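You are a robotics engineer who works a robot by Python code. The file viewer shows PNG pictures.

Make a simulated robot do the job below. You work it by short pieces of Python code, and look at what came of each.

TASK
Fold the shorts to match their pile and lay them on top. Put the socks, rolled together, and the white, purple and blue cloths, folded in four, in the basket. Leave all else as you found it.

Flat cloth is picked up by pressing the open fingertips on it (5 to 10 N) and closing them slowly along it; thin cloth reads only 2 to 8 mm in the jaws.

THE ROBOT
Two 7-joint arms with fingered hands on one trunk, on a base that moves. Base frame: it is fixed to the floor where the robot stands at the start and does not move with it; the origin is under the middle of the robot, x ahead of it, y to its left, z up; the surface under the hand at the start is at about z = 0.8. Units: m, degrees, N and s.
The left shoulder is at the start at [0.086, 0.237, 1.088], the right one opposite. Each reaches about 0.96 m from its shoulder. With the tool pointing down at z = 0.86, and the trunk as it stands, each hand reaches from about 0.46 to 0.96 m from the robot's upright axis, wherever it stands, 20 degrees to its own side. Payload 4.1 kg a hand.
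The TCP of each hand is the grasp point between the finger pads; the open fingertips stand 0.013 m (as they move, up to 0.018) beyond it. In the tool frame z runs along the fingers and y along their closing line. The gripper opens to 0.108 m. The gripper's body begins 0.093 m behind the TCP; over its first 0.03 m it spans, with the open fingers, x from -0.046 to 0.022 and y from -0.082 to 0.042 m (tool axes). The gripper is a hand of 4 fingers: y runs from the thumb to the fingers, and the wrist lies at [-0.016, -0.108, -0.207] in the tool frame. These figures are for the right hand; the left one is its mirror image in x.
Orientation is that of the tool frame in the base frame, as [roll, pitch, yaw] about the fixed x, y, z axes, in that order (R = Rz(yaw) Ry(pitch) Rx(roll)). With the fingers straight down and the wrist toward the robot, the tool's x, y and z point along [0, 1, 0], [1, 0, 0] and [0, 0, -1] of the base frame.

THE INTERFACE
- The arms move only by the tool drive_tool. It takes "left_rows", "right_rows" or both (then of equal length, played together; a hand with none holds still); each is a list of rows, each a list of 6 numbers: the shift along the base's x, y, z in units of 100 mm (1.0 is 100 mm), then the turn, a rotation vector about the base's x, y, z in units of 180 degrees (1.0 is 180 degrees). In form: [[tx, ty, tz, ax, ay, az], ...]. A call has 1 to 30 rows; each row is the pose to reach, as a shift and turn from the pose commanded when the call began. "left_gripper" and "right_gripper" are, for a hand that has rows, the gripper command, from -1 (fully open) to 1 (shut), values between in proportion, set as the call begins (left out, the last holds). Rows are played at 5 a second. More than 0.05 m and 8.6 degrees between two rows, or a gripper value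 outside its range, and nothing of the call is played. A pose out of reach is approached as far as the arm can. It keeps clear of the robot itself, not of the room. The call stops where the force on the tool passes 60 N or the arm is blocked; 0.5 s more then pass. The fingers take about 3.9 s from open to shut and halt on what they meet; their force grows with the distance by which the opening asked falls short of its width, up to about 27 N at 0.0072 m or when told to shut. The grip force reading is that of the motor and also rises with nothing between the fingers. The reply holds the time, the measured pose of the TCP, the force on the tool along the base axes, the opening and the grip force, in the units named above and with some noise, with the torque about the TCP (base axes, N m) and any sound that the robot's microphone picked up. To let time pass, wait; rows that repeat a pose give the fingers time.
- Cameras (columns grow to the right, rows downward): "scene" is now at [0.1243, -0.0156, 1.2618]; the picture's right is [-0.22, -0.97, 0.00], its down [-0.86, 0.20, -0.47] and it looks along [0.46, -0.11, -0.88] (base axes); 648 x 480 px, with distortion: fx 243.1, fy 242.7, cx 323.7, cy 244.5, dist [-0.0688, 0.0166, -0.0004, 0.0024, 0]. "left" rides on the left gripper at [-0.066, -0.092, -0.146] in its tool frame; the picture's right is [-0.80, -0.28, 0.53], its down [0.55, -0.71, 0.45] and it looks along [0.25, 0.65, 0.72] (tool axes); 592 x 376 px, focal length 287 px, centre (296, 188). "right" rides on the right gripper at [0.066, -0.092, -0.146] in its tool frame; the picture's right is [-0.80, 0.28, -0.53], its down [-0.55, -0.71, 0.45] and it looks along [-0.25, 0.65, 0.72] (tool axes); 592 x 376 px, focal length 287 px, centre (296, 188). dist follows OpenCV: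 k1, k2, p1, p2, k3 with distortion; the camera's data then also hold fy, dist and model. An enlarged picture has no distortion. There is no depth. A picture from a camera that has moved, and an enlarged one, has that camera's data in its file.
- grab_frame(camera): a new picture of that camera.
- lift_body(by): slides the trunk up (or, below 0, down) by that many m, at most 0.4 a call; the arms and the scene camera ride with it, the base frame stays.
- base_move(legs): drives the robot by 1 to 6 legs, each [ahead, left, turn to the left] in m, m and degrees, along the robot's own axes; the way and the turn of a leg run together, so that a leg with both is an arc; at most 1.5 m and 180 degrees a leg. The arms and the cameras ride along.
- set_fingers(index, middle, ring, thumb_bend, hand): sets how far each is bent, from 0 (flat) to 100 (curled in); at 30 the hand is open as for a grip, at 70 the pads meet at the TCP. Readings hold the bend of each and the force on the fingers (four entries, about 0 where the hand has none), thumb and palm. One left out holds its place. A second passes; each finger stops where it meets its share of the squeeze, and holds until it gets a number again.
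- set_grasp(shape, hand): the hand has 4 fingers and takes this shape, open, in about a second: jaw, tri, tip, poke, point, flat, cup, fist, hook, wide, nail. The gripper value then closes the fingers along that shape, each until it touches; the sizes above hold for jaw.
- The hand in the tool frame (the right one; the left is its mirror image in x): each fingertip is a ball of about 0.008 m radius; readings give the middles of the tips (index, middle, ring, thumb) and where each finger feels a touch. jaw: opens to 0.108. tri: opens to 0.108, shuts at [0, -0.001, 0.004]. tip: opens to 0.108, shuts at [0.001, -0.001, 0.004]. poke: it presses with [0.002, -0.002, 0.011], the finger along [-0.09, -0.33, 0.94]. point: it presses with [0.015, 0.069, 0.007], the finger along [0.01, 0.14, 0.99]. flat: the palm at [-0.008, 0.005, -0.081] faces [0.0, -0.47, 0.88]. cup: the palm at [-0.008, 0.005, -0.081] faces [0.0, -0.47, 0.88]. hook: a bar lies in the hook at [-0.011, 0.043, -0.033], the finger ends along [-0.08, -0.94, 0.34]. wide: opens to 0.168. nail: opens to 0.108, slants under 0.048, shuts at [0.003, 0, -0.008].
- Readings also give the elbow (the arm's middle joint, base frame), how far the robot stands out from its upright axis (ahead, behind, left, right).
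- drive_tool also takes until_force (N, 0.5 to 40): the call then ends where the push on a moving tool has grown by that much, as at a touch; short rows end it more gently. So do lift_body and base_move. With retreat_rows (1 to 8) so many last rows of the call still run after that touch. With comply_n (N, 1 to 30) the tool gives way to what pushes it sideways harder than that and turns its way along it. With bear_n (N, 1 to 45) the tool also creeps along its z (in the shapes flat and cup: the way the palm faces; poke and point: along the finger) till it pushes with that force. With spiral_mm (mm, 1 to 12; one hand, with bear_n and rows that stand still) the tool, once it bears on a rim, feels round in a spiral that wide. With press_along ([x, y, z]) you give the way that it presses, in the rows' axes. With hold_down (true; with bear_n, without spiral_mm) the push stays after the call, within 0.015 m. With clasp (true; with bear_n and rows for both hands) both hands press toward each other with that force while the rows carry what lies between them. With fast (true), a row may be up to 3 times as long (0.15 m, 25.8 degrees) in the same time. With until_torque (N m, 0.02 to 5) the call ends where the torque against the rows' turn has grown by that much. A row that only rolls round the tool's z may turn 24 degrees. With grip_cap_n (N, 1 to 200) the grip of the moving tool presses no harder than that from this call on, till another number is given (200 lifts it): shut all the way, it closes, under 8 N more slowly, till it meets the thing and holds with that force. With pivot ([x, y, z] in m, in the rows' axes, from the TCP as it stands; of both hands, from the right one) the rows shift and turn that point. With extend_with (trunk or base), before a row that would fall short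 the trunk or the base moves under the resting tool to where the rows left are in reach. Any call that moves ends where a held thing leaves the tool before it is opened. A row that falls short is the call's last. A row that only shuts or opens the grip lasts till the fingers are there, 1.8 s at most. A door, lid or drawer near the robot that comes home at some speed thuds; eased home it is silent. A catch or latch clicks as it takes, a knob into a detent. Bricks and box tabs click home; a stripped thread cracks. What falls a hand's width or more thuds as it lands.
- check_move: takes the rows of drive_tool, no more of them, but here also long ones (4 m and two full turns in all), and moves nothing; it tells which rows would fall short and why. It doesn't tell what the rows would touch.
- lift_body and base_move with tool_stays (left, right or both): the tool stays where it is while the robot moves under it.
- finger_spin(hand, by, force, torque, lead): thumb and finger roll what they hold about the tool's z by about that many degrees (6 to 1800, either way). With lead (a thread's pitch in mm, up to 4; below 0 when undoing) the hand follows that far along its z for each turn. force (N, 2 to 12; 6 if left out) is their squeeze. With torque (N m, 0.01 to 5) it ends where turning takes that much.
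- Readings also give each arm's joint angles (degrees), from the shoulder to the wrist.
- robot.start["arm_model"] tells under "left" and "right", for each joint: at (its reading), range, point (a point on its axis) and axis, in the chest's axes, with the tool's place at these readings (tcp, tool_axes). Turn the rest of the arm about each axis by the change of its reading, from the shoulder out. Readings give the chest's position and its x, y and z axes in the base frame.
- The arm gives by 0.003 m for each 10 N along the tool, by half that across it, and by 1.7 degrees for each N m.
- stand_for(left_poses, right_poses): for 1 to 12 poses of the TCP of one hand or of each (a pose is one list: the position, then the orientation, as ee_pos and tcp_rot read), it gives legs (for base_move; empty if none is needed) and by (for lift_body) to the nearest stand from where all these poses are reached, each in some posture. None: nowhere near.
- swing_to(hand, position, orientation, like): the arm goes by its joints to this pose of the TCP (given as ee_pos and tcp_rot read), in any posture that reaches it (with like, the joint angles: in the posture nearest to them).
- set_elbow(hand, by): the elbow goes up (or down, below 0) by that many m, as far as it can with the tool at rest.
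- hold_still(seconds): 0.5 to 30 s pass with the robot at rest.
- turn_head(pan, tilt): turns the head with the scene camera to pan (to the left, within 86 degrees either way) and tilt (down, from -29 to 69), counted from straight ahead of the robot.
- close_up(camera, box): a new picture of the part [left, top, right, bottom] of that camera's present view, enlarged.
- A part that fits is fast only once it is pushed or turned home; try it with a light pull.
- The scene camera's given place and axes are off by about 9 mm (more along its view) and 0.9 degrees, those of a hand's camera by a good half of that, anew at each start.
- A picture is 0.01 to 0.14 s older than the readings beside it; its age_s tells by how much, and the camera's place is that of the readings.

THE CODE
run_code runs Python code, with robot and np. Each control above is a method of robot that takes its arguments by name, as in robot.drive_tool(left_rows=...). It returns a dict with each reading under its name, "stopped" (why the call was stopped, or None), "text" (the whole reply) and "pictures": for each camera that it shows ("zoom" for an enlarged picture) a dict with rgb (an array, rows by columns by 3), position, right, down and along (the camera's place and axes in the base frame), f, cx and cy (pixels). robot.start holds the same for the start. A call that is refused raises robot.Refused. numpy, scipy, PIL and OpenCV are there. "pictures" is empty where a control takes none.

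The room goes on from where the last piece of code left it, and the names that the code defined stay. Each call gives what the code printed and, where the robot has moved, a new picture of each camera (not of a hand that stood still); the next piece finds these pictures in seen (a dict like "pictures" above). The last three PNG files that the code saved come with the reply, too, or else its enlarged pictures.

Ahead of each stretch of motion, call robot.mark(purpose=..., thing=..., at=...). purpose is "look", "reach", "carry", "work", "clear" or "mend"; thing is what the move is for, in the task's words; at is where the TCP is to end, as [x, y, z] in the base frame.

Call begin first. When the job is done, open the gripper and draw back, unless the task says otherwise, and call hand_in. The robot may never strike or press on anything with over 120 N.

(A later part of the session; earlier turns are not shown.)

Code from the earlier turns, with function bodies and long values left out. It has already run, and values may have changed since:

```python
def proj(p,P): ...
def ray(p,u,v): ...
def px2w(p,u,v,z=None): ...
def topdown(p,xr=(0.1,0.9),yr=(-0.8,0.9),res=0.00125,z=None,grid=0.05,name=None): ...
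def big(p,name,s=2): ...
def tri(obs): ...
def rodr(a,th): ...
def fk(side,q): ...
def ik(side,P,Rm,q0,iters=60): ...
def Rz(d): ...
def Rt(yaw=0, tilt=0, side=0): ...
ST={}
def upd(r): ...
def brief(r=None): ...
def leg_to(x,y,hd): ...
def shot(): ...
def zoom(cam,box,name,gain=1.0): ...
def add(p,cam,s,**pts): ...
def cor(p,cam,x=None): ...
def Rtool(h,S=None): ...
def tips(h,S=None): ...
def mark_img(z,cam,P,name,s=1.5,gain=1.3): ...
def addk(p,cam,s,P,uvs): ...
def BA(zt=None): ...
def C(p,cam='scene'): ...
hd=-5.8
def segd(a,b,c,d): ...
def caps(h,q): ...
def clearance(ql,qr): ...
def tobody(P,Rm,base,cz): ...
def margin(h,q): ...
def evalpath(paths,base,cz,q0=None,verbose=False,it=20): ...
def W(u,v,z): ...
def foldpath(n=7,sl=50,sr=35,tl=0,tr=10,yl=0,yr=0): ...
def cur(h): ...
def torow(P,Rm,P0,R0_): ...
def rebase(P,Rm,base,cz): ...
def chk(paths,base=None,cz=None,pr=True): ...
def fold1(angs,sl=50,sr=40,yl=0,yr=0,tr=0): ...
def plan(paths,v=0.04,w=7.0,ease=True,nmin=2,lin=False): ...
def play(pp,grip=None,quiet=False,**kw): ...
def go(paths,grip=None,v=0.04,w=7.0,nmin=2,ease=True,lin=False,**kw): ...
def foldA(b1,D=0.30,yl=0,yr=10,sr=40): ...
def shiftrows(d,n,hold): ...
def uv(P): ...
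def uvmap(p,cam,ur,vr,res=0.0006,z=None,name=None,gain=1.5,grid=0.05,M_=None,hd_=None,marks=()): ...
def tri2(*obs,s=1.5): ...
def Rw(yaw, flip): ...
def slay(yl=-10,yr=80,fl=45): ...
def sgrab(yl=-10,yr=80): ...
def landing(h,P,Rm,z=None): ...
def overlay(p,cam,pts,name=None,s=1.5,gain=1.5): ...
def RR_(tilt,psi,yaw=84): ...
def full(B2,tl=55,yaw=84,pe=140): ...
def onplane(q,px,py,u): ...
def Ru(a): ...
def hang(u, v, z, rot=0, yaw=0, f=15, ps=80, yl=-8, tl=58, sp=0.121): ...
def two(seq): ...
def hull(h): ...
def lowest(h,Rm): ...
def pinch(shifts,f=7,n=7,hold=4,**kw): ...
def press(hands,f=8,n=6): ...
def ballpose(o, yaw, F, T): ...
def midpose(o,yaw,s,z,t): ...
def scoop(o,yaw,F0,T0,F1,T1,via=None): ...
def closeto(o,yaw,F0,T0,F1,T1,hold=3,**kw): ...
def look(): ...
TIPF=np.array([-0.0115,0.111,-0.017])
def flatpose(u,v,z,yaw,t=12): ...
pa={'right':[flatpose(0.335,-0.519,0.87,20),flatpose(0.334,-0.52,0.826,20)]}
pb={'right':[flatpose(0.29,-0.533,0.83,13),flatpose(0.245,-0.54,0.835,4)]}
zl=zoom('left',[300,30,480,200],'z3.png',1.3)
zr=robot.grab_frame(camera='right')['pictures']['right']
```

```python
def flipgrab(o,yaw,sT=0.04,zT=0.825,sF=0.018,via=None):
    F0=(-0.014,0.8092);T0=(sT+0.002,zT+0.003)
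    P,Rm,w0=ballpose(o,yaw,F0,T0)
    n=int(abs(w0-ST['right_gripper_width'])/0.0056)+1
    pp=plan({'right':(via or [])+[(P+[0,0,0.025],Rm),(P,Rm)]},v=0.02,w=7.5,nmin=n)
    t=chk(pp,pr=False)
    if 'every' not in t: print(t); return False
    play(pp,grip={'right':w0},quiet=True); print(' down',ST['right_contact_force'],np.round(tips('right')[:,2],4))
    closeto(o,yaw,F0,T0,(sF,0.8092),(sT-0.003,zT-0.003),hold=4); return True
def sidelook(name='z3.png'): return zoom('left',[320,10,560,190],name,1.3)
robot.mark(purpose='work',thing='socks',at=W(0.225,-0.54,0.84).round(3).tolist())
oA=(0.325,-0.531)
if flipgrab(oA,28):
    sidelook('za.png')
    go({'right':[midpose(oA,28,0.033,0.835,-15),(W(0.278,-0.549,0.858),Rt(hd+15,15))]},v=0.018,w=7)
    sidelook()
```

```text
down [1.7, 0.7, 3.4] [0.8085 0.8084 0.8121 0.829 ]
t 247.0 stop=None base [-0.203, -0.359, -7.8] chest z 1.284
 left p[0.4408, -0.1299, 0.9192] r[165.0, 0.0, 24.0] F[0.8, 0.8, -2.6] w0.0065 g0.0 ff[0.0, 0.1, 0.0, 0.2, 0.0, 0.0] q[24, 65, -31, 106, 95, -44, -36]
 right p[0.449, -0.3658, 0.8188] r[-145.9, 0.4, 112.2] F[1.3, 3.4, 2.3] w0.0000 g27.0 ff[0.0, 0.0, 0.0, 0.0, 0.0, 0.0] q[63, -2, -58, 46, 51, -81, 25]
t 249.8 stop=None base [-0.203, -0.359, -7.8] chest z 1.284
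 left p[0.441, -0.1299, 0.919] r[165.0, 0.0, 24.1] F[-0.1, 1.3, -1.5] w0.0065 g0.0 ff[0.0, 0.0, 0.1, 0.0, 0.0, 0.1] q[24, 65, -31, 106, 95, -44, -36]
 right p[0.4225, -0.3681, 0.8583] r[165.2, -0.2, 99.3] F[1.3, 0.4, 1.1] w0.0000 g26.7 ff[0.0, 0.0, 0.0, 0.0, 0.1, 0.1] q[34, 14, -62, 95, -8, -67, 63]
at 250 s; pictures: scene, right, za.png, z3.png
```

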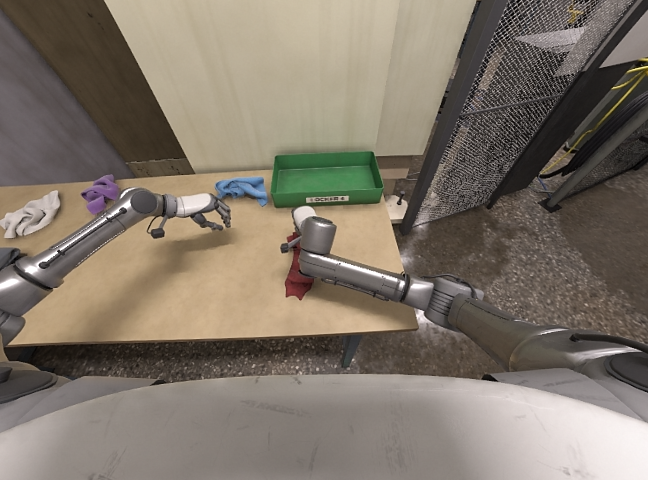

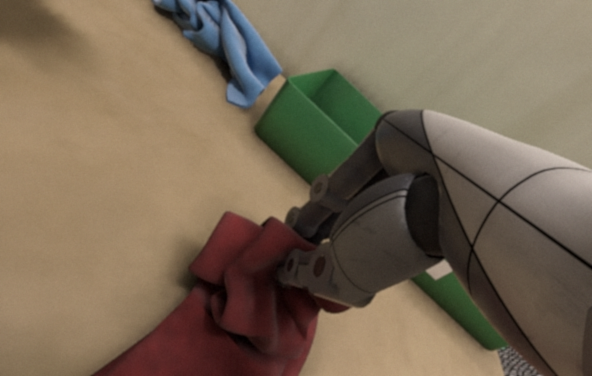

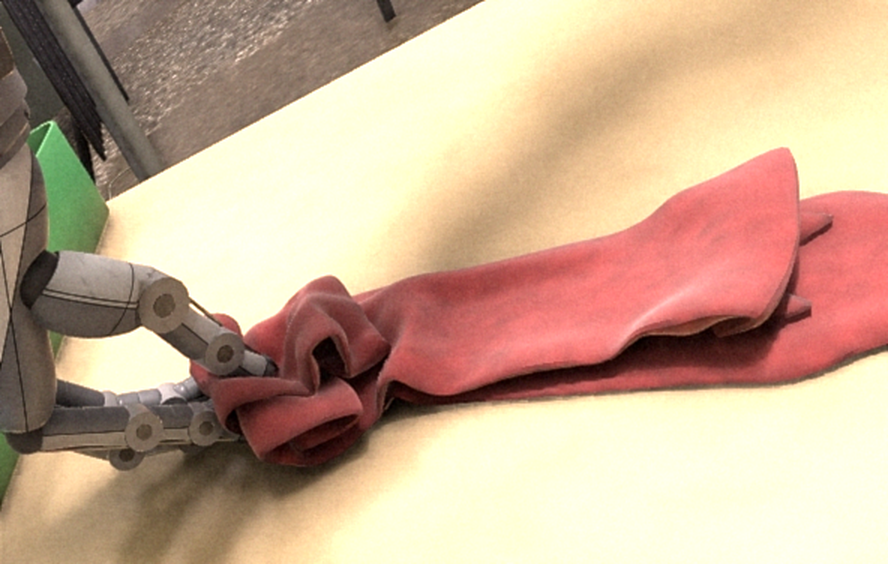

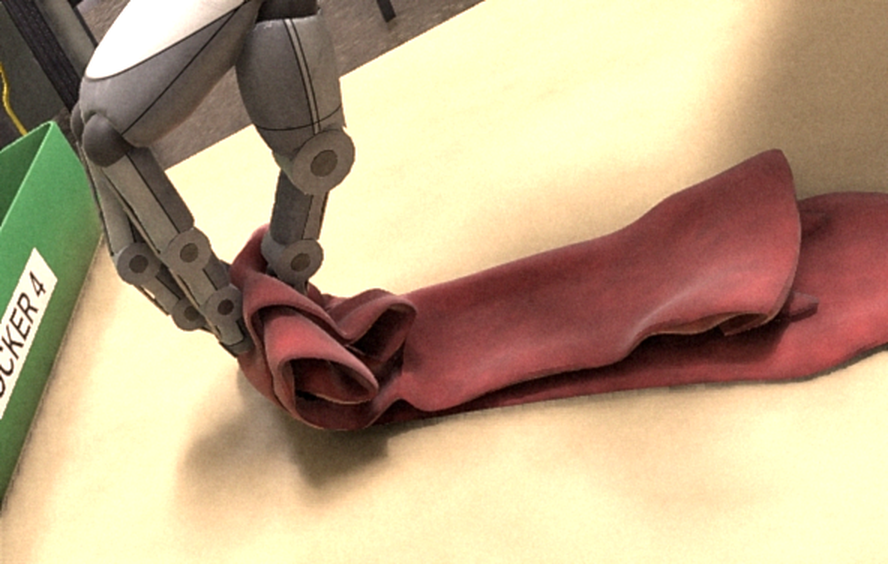

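```python
go({'right':[(W(0.268,-0.548,0.869),Rt(hd+6,34)),(W(0.246,-0.545,0.862),Rt(hd-3,46)),(W(0.228,-0.543,0.845),Rt(hd-8,48))]},v=0.012,w=6)
sidelook();
```

```text
t 253.2 stop=None base [-0.203, -0.359, -7.8] chest z 1.283
 left p[0.4408, -0.1298, 0.9191] r[165.0, 0.0, 24.1] F[-0.3, 1.1, -1.6] w0.0065 g0.0 ff[0.1, 0.0, 0.1, 0.0, 0.1, 0.1] q[24, 65, -31, 106, 95, -44, -36]
 right p[0.3762, -0.3579, 0.8449] r[131.8, 0.4, 76.1] F[-0.4, -1.3, 1.1] w0.0000 g26.7 ff[0.0, 0.0, 0.0, 0.0, 0.0, 0.1] q[22, 3, -70, 75, -66, -77, 100]
at 253 s; pictures: scene, right, z3.png
```

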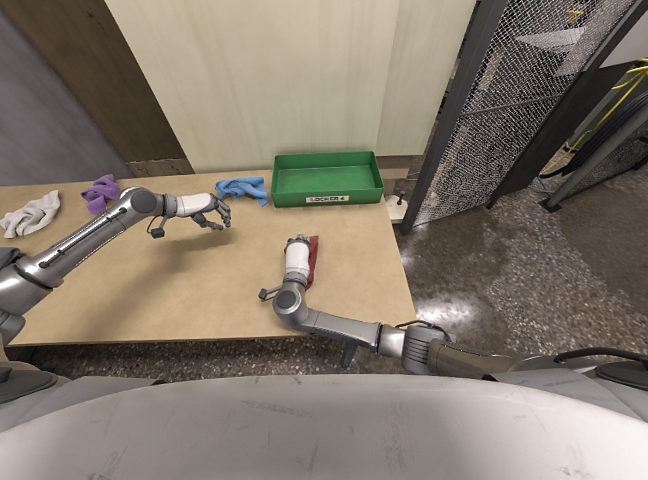

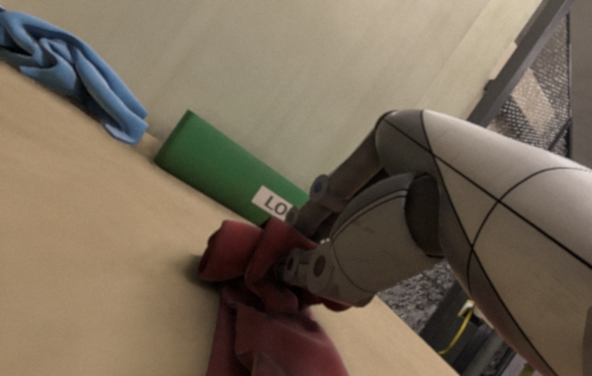

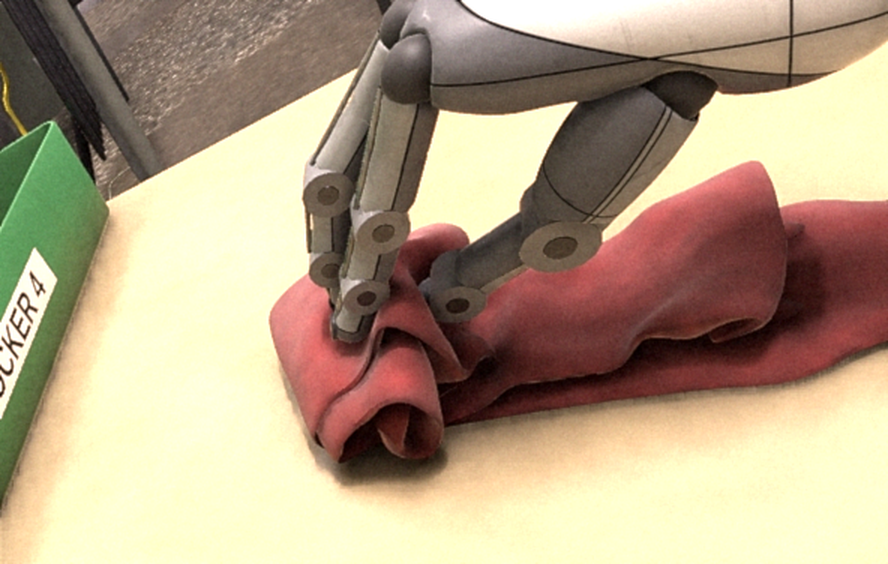

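```python
def letgo(o,yaw,F0,T0,F1,T1):
    w0=max(0,ballpose(o,yaw,F0,T0)[2]); w1=ballpose(o,yaw,F1,T1)[2]; n=max(2,int(round((w1-w0)/0.0056)))
    rows=[ballpose(o,yaw,np.array(F0)+(np.array(F1)-F0)*k/n,np.array(T0)+(np.array(T1)-T0)*k/n)[:2] for k in range(1,n+1)]
    return play(plan({'right':rows},v=0.03,w=8,ease=False,nmin=n,lin=True),grip={'right':w1},quiet=True)
oB=(0.236,-0.544)
letgo(oB,-8,(0.0,0.849),(0.0115,0.836),(0.028,0.838),(0.085,0.832))
sidelook('za.png')
go({'right':[midpose(oB,-8,0.05,0.865,0),midpose(oB,-8,0.01,0.878,-17)]},v=0.02,w=7)
zl=sidelook()
uvmap(zl,'left',(0.04,0.32),(-0.62,-0.45),res=0.0004,name='m2.png',gain=1.3,z=0.815,grid=0.02);
```

```text
t 257.2 stop=None base [-0.2031, -0.359, -7.8] chest z 1.283
 left p[0.4406, -0.1297, 0.9193] r[165.0, 0.0, 24.0] F[1.4, 0.8, -1.3] w0.0065 g0.1 ff[0.0, 0.0, 0.1, 0.1, 0.0, 0.1] q[24, 65, -31, 106, 95, -44, -36]
 right p[0.3743, -0.3578, 0.8811] r[-162.7, 0.2, 76.1] F[0.5, 1.6, 0.5] w0.0432 g0.0 ff[0.0, 0.1, 0.0, 0.1, 0.0, 0.1] q[40, 1, -49, 91, 14, -104, 68]
at 257 s; pictures: scene, right, za.png, z3.png, m2.png
```

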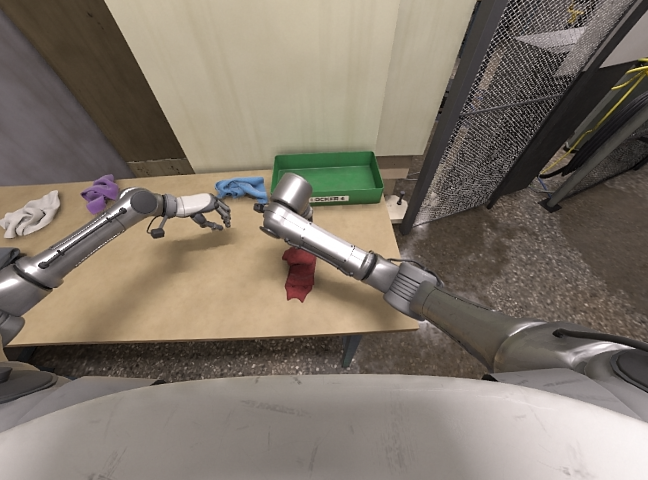

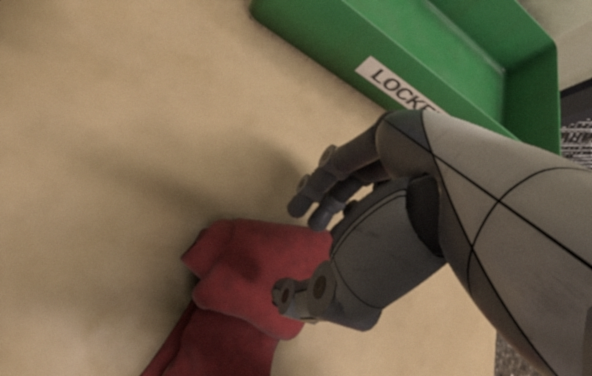

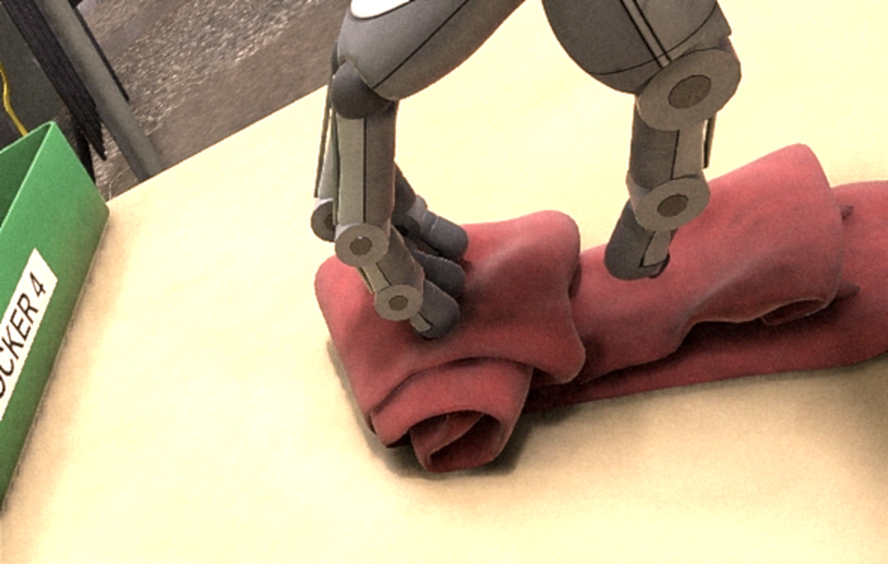

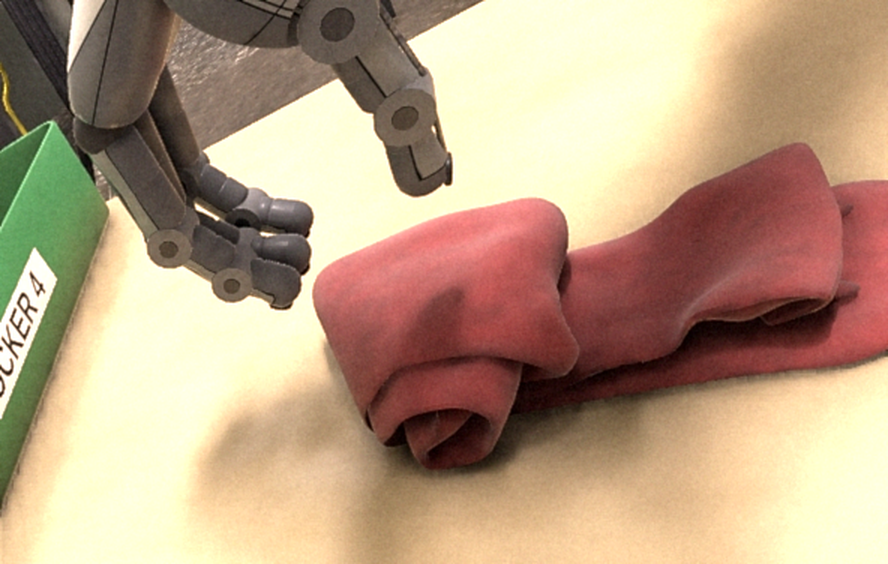

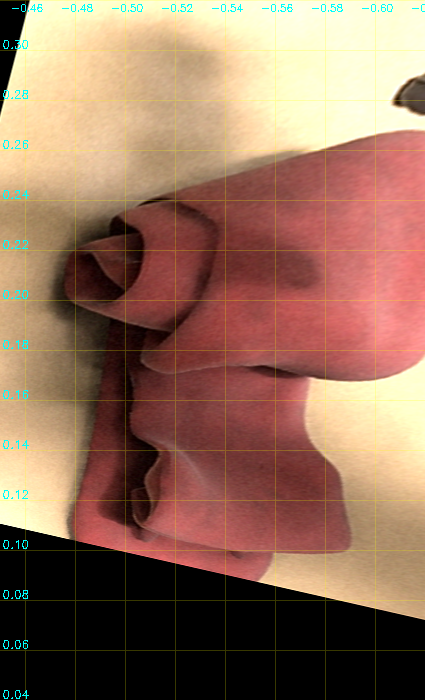

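```python
oB=(0.247,-0.531)
if flipgrab(oB,10,sT=0.04,zT=0.829,sF=0.02):
    sidelook('za.png')
    go({'right':[(W(0.228,-0.535,0.838),Rt(hd+8,-18)),(W(0.243,-0.538,0.862),Rt(hd+4,12)),(W(0.236,-0.539,0.874),Rt(hd-2,34))]},v=0.016,w=7,quiet=True)
    sidelook('zb.png')
    go({'right':[(W(0.212,-0.537,0.866),Rt(hd-6,46)),(W(0.192,-0.534,0.85),Rt(hd-9,49))]},v=0.012,w=6)
    sidelook()
```

```text
down [-0.1, 2.5, 3.1] [0.8094 0.8088 0.8122 0.8324]
t 261.6 stop=None base [-0.2031, -0.359, -7.8] chest z 1.284
 left p[0.4406, -0.1299, 0.9192] r[165.0, 0.0, 24.0] F[-0.3, 1.9, -0.9] w0.0065 g0.0 ff[0.1, 0.0, 0.0, 0.0, 0.0, 0.1] q[24, 65, -31, 106, 95, -44, -36]
 right p[0.3696, -0.35, 0.8205] r[-135.2, 0.3, 94.2] F[-0.2, 2.4, 3.4] w0.0000 g27.2 ff[0.0, 0.1, 0.1, 0.0, 0.0, 0.1] q[55, 0, -55, 60, 51, -96, 48]
t 267.2 stop=None base [-0.203, -0.359, -7.8] chest z 1.283
 left p[0.441, -0.13, 0.9191] r[165.0, 0.0, 24.1] F[-1.0, 1.4, -0.9] w0.0065 g0.0 ff[0.0, 0.1, 0.1, 0.0, 0.0, 0.0] q[24, 65, -31, 106, 95, -44, -36]
 right p[0.3402, -0.3448, 0.8502] r[130.9, 0.2, 75.5] F[-0.1, 0.4, 3.4] w0.0000 g26.8 ff[0.1, 0.0, 0.0, 0.0, 0.0, 0.0] q[31, 6, -88, 80, -54, -94, 105]
at 267 s; pictures: scene, right, za.png, zb.png, z3.png
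```

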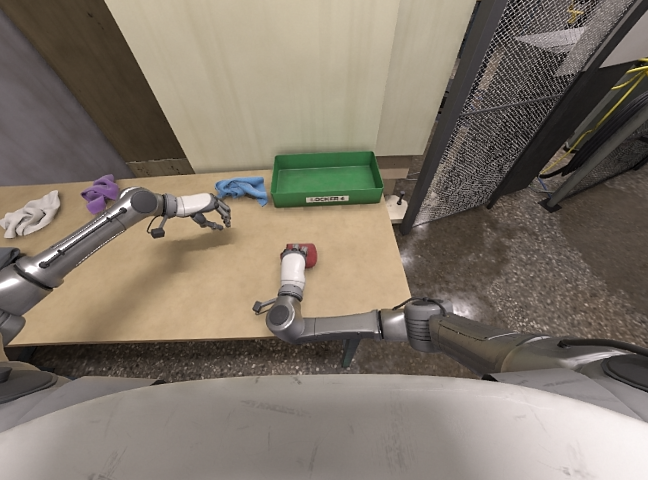

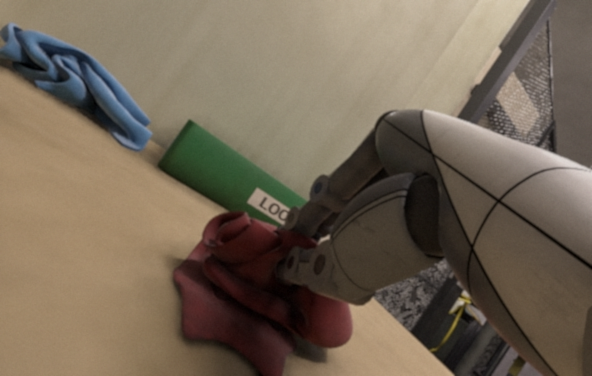

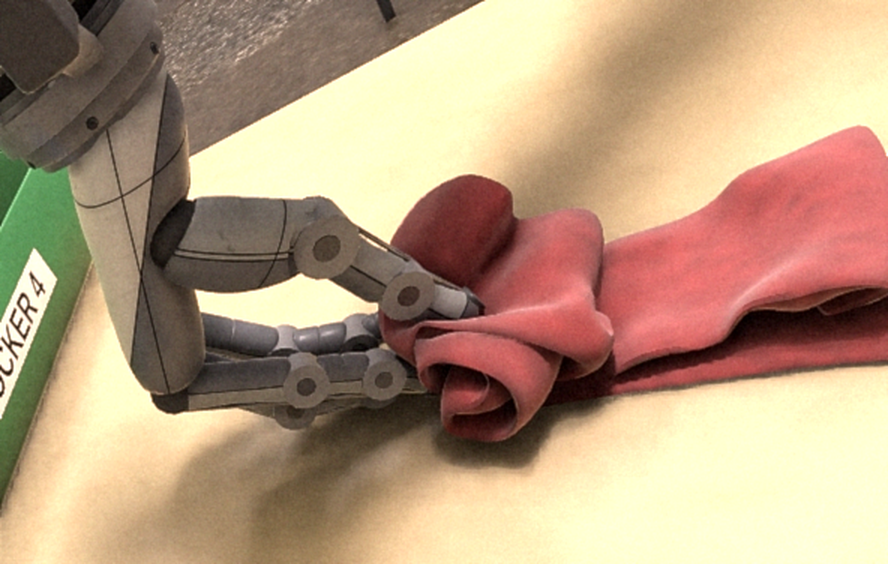

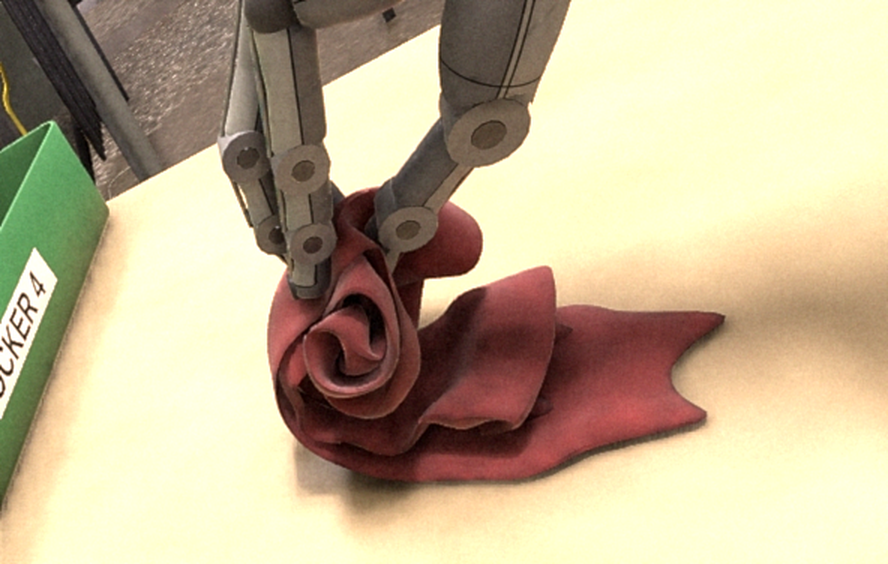

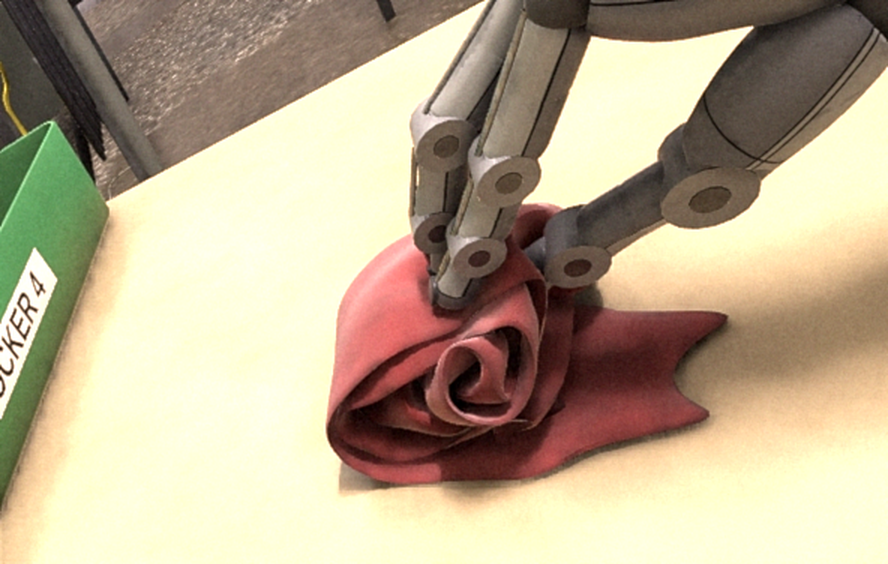

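```python
oC=(0.20,-0.535)
letgo(oC,-9,(0.0,0.854),(0.0115,0.841),(0.032,0.843),(0.095,0.838))
go({'right':[midpose(oC,-9,0.055,0.875,0),midpose(oC,-9,0.025,0.89,-15)]},v=0.02,w=7)
zl=zoom('left',[380,10,592,190],'z3.png',1.3)
uvmap(zl,'left',(0.04,0.32),(-0.62,-0.45),res=0.0004,name='m2.png',gain=1.3,z=0.815,grid=0.02)
zr=robot.grab_frame(camera='right')['pictures']['right']
uvmap(zr,'right',(0.04,0.32),(-0.62,-0.45),res=0.0004,name='m1.png',gain=2,z=0.83,grid=0.02);
```

```text
t 271.2 stop=None base [-0.203, -0.359, -7.8] chest z 1.284
 left p[0.4407, -0.13, 0.9192] r[165.0, 0.0, 24.0] F[-0.7, 1.4, -1.7] w0.0065 g0.1 ff[0.0, 0.0, 0.1, 0.0, 0.1, 0.1] q[24, 65, -31, 106, 95, -44, -36]
 right p[0.3244, -0.3404, 0.893] r[-165.1, -0.2, 75.1] F[1.8, 1.7, 0.6] w0.0469 g0.2 ff[0.0, 0.0, 0.0, 0.0, 0.0, 0.0] q[36, 0, -53, 100, 9, -110, 72]
at 271 s; pictures: scene, right, z3.png, m2.png, m1.png
```

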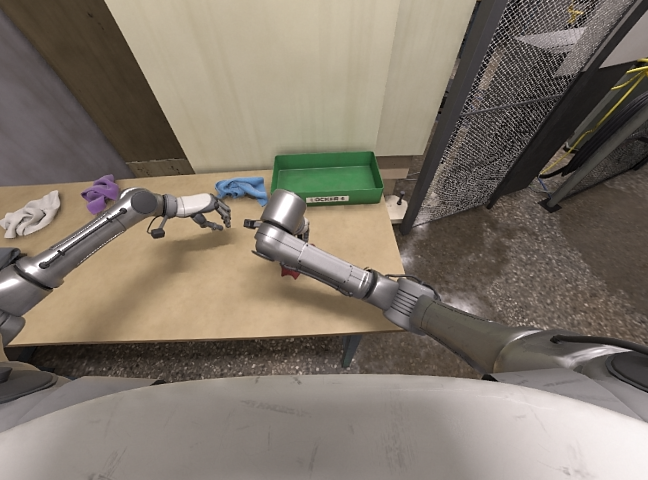

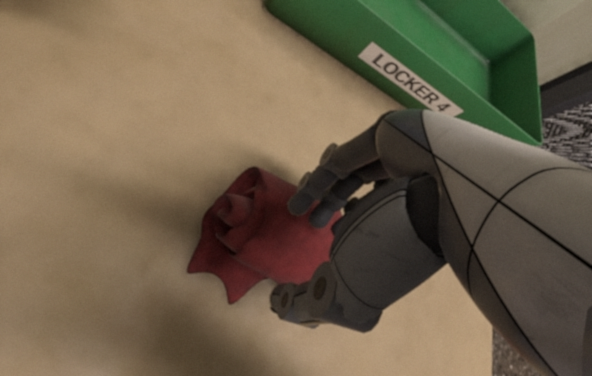

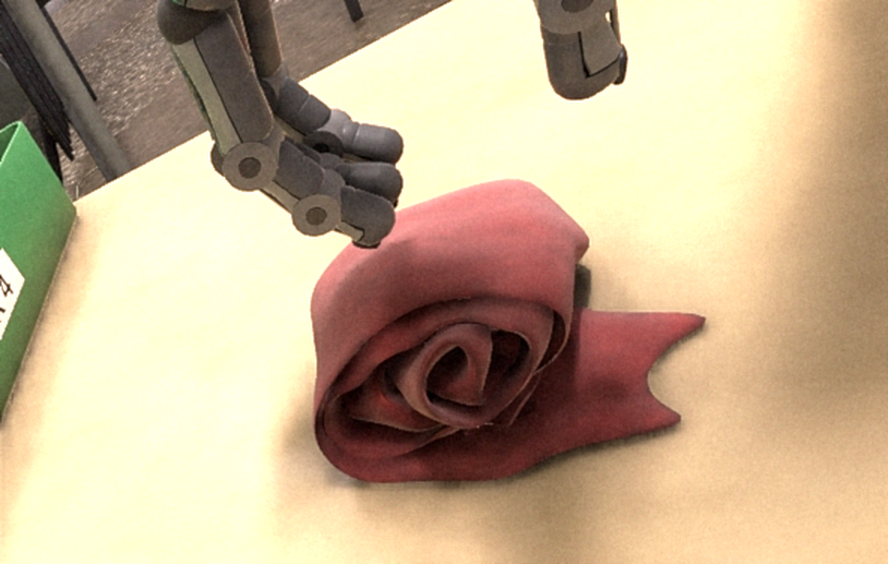

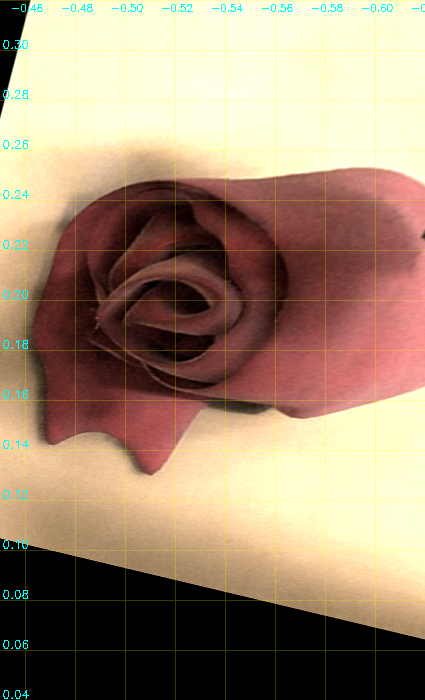

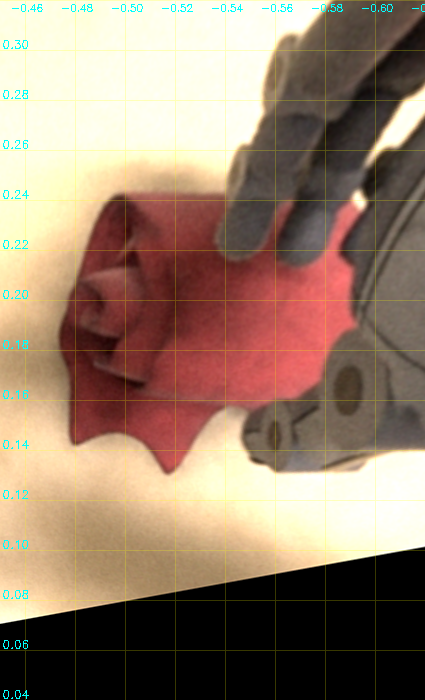

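```python
z1=look(); z3=zoom('left',[380,10,592,190],'z3.png',1.3)
pr=robot.grab_frame(camera='right')['pictures']['right']; big(pr,'z2.png')
print(cur('right')[0], uv(cur('right')[0]), np.round(tips('right'),3)); print(ST['right_joint angles']); print(ST.keys())
```

```text
[ 0.3244 -0.3404  0.893 ] [ 0.176  -0.5309  0.893 ] [[ 0.355 -0.34   0.881]
 [ 0.351 -0.357  0.881]
 [ 0.347 -0.375  0.883]
 [ 0.293 -0.335  0.898]]
[35.9, 0.0, -53.1, 99.9, 8.7, -110.0, 72.2]
dict_keys(['stopped', 't', 'left_ee_pos', 'left_tcp_rot', 'left_contact_force', 'left_wrist_torque', 'left_gripper_width', 'left_grasp_force', 'left_shape', 'left_bend', 'left_finger forces', 'left_fingertips', 'left_joint angles', 'left_elbow', 'right_ee_pos', 'right_tcp_rot', 'right_contact_force', 'right_wrist_torque', 'right_gripper_width', 'right_grasp_force', 'right_shape', 'right_bend', 'right_finger forces', 'right_fingertips', 'right_joint angles', 'right_elbow', 'trunk travel left (down, up)', 'robot x, y, heading', 'stands out', 'chest position', 'chest axes', 'head pan, tilt', "left joints allow a turn about the tool's z of", "right joints allow a turn about the tool's z of", 'left_mean force', 'right_mean force', 'left_touch', 'right_touch'])
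at 271 s; pictures: z1.png, z3.png, z2.png
```

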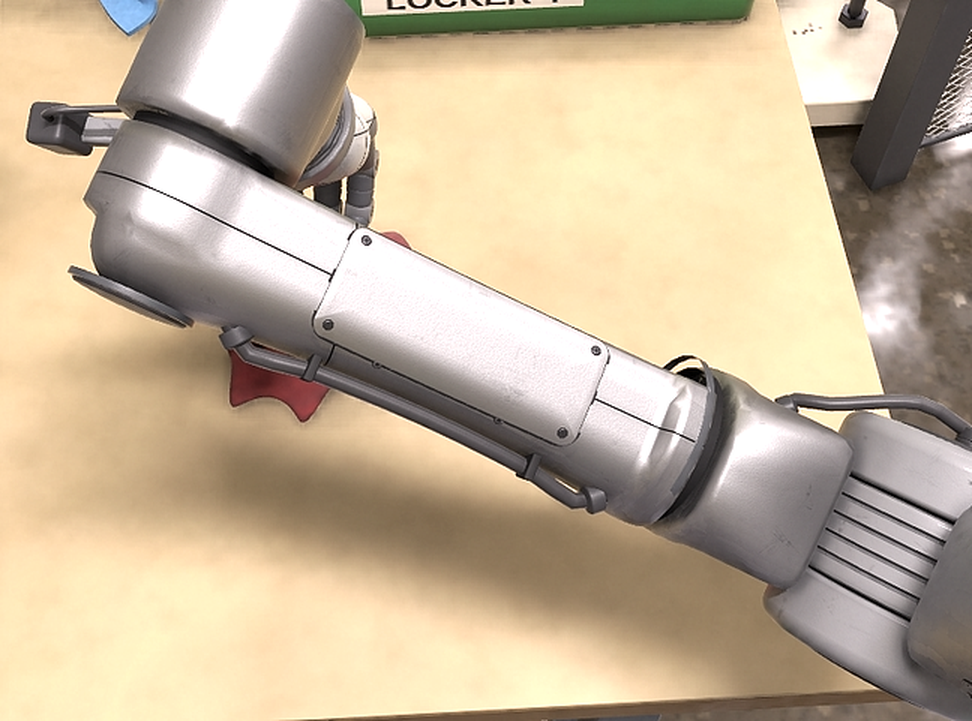

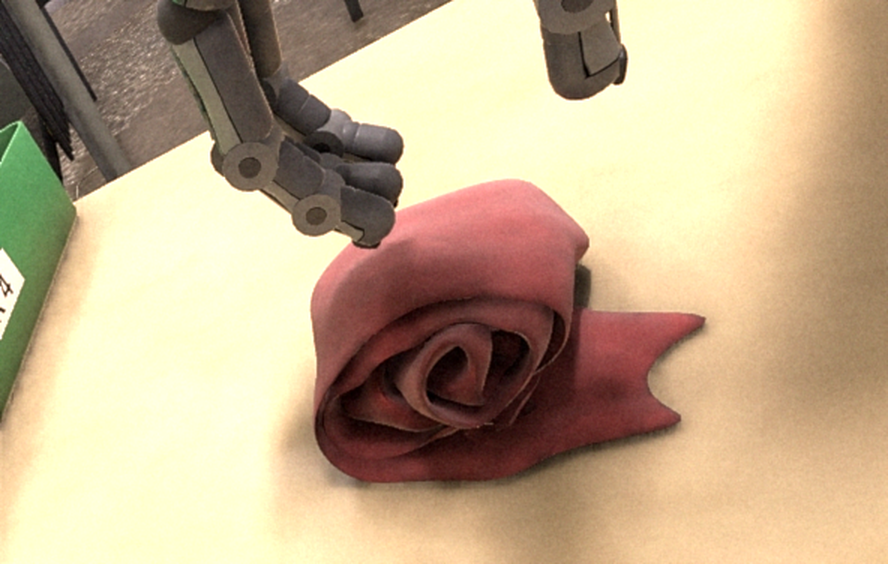

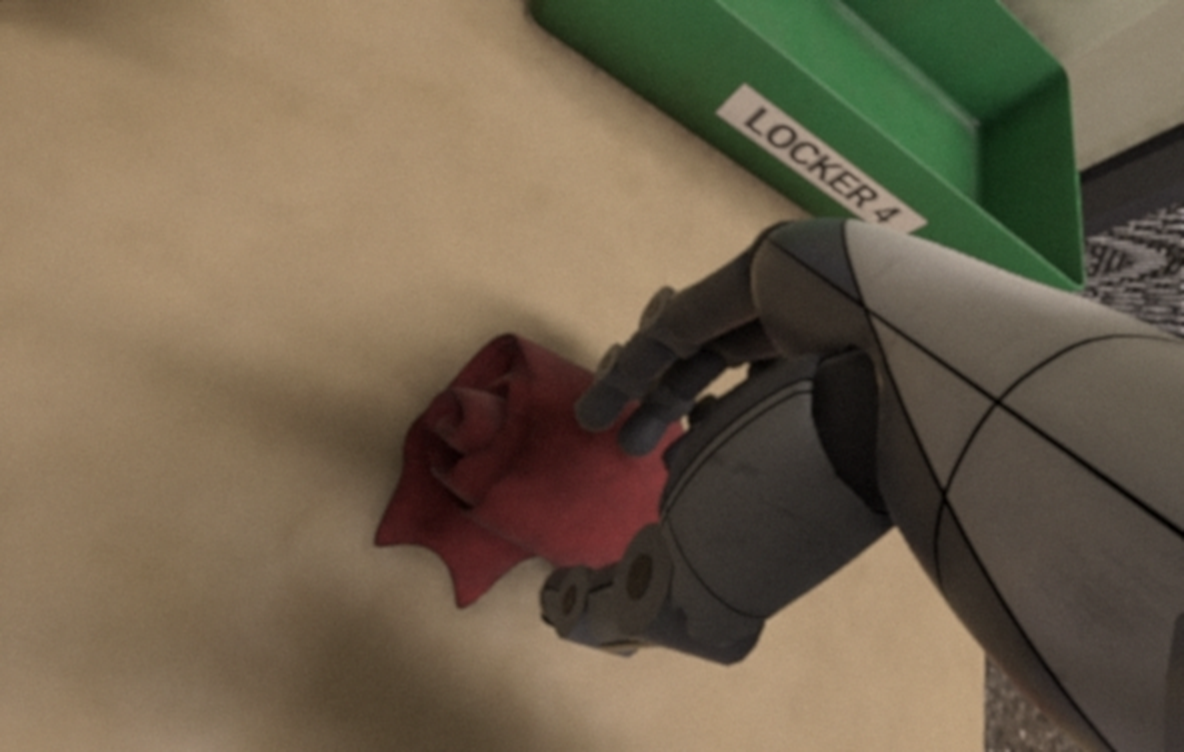

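```python
o=(0.245,-0.528); yaw=-2
for F0,T0,F1,T1 in [((-0.014,0.8092),(0.047,0.835),(0.02,0.8092),(0.042,0.829)),((-0.014,0.8092),(0.080,0.848),(0.028,0.8092),(0.052,0.823)),((-0.014,0.8092),(0.065,0.84),(0.025,0.8092),(0.05,0.826))]:
    a=ballpose(o,yaw,F0,T0); b=ballpose(o,yaw,F1,T1)
    print(round(a[2],3),round(b[2],3),-np.degrees(np.arctan2(T0[1]-F0[1],T0[0]-F0[0])),-np.degrees(np.arctan2(T1[1]-F1[1],T1[0]-F1[0])))
    chk({'right':[(a[0]+[0,0,0.03],a[1]),a[:2],b[:2]]})
    print(evalpath({'right':[a[:2],b[:2]]},ST['robot x, y, heading'],ST['chest position'][2],verbose=True))
ps=robot.grab_frame(camera='scene')['pictures']['scene']; big(ps,'z1.png')
zb=zoom('scene',[230,110,400,237],'z2.png',1.2)
im=uvmap(pr,'right',(0.08,0.32),(-0.66,-0.42),res=0.0004,z=0.83,name='z3.png',gain=1.8,grid=0.02)
```

```text
0.051 0.014 -22.92597189129659 -41.98721249581656
every row is in reach
0  r e0.000 [ 57  12 -74  83  44 -83  82] elb z1.09
1  r e0.000 [ 65   9 -77  69  71 -81  72] elb z1.13
(np.float64(0.0), 9, 32)
0.086 0.012 -22.42916865531895 -29.89890183861443
every row is in reach
0  r e0.000 [ 57  13 -76  88  43 -84  85] elb z1.09
1  r e0.000 [ 62  13 -80  83  56 -80  84] elb z1.11
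(np.float64(0.0), 9, 31)
0.069 0.015 -21.299488208511 -33.90110075035755
every row is in reach
0  r e0.000 [ 56  12 -75  86  41 -84  84] elb z1.08
1  r e0.000 [ 63  12 -78  79  61 -80  80] elb z1.12
(np.float64(0.0), 9, 31)
at 271 s; pictures: scene, z1.png, z2.png, z3.png
```

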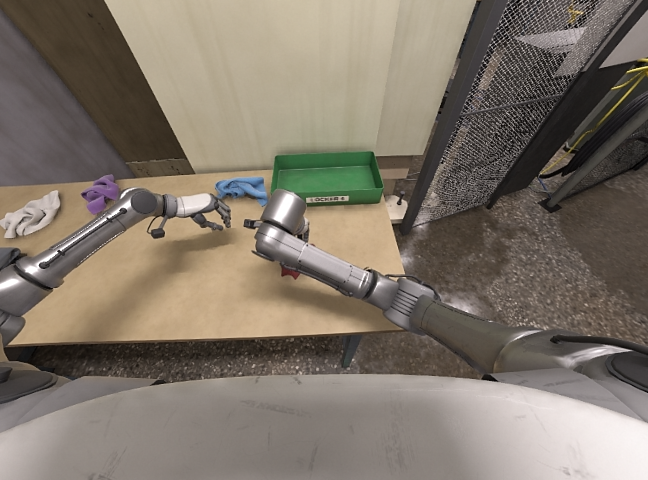

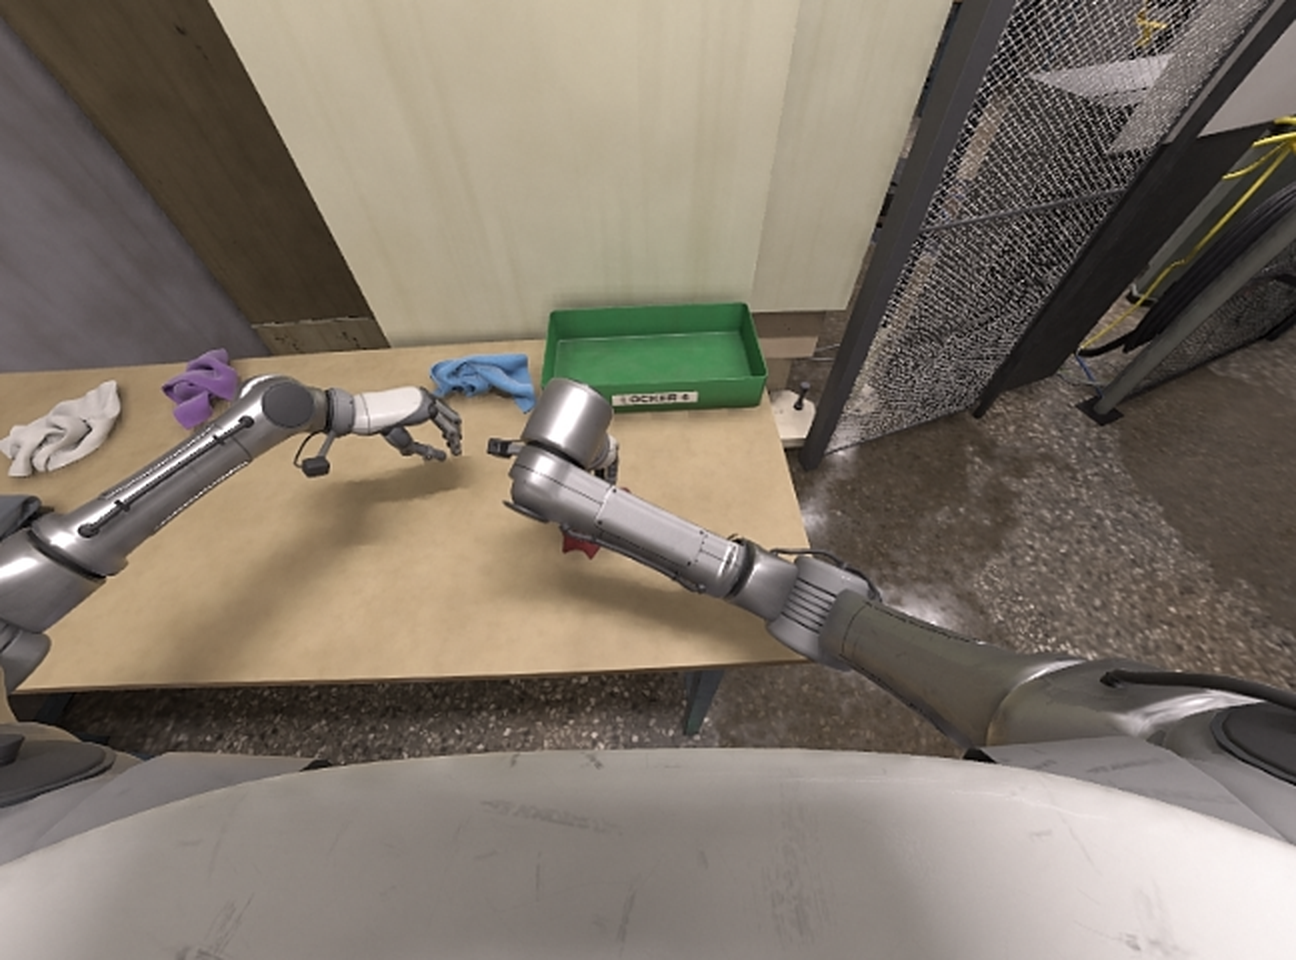

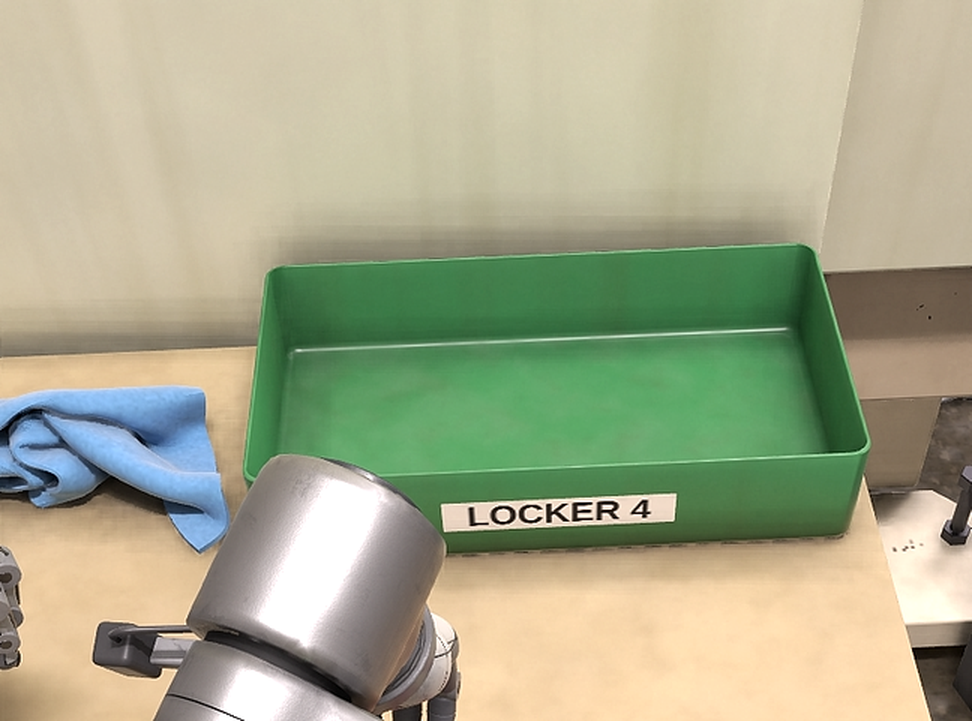

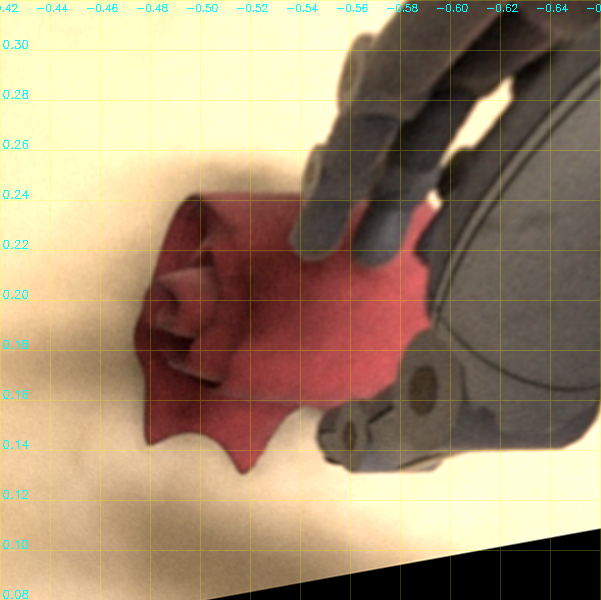

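```python
c=cor(zb,'scene')
for nm,(a,b),z in [('floor FL',(290,352),0.804),('floor FR',(795,329),0.804),('bot NR',(848,536),0.801),('bot N',(447,553),0.801)]:
    print(nm,np.round(uv(px2w(c,a/1.5,b/1.5,z)),3))
for z in (0.875,0.885,0.895):
    print(z,[np.round(uv(px2w(c,a/1.5,b/1.5,z))[:2],3).tolist() for a,b in [(266,267),(814,244),(872,455),(243,478)]])
H=hull('right'); print(H.shape)
```

```text
floor FL [ 0.679 -0.441  0.804]
floor FR [ 0.679 -0.851  0.804]
bot NR [ 0.447 -0.851  0.801]
bot N [ 0.449 -0.565  0.801]
0.875 [[0.69, -0.434], [0.688, -0.857], [0.448, -0.855], [0.454, -0.435]]
0.885 [[0.675, -0.437], [0.673, -0.853], [0.437, -0.851], [0.443, -0.438]]
0.895 [[0.66, -0.44], [0.658, -0.849], [0.426, -0.847], [0.432, -0.44]]
(25, 3)
at 271 s; pictures: none, as the robot has not moved
```

```python
o=(0.244,-0.530); yaw=-1
robot.mark(purpose='reach',thing='socks',at=W(0.21,-0.53,0.82).tolist())
ok=flipgrab(o,yaw,0.053,0.830,0.024)
sidelook()
```

```text
down [0.1, 0.1, 3.4] [0.8088 0.8096 0.8119 0.8338]
t 275.9 stop=None base [-0.203, -0.359, -7.8] chest z 1.283
 left p[0.4408, -0.1299, 0.9193] r[165.0, 0.0, 24.0] F[0.3, 0.8, -1.0] w0.0065 g0.1 ff[0.0, 0.1, 0.0, 0.1, 0.1, 0.1] q[24, 65, -31, 106, 95, -44, -36]
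 right p[0.3573, -0.3418, 0.8211] r[-145.6, -0.2, 83.2] F[1.6, 1.2, 1.2] w0.0051 g26.8 ff[0.0, 0.0, 0.0, 0.0, 0.1, 0.0] q[50, 6, -59, 78, 43, -94, 68]
at 276 s; pictures: scene, right, z3.png
```

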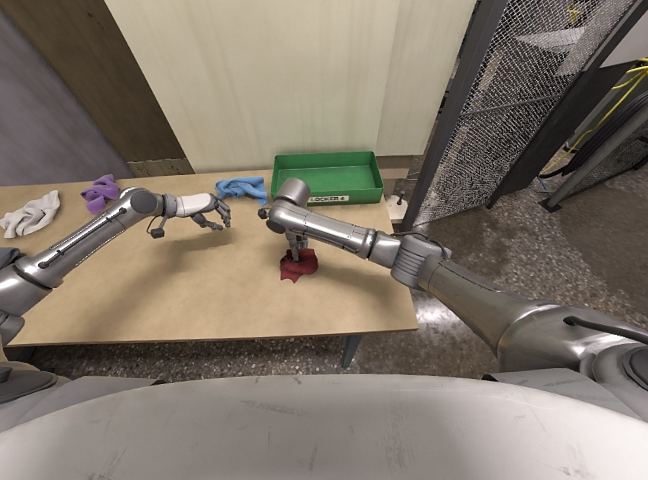

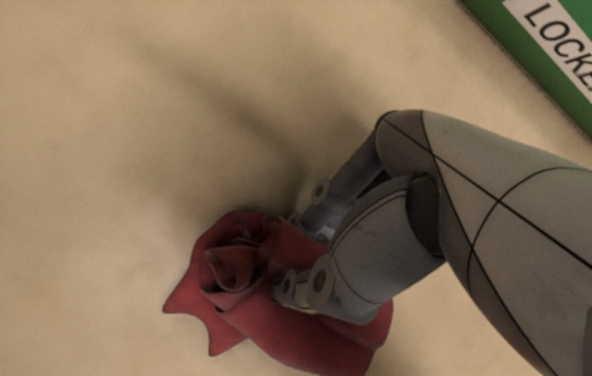

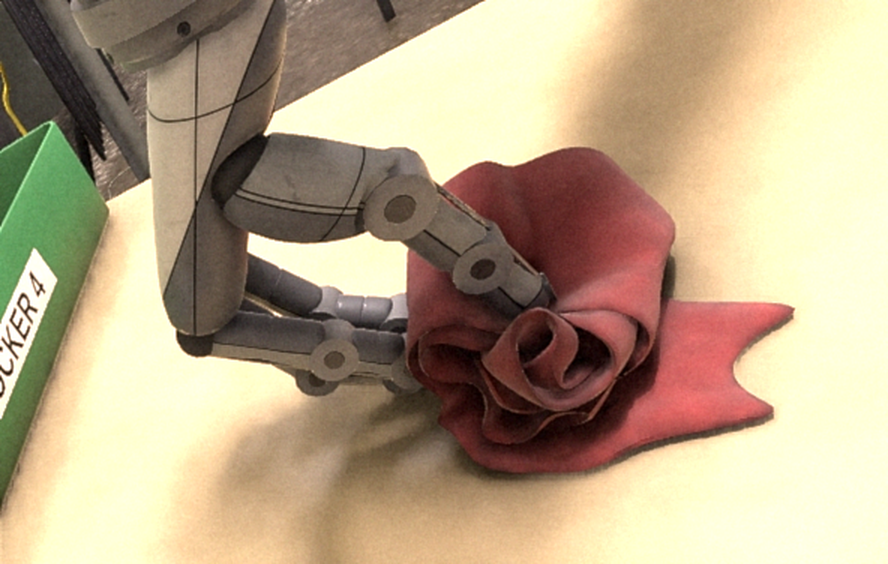

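```python
robot.mark(purpose='carry',thing='socks',at=W(0.60,-0.775,0.835).tolist())
path=[midpose(o,yaw,0.05,0.86,-8),midpose(o,yaw,0.045,0.92,18),(W(0.25,-0.56,0.97),Rt(hd,25))]
pp=plan({'right':path},v=0.025,w=7)
t=chk(pp)
if 'every' in t: play(pp)
z3=zoom('left',[200,0,592,250],'z3.png',1.3)
```

```text
every row is in reach
t 279.3 stop=None base [-0.203, -0.359, -7.8] chest z 1.283
 left p[0.4408, -0.1298, 0.9193] r[165.0, 0.0, 24.0] F[0.6, 0.8, -1.2] w0.0065 g0.1 ff[0.0, 0.0, 0.0, 0.0, 0.0, 0.0] q[24, 65, -31, 106, 95, -44, -36]
 right p[0.3957, -0.3769, 0.9702] r[155.3, 0.2, 83.9] F[-0.5, 0.2, 1.1] w0.0000 g27.1 ff[0.1, 0.0, 0.0, 0.0, 0.1, 0.0] q[50, 19, -77, 110, -10, -96, 89]
at 279 s; pictures: scene, right, z3.png
```

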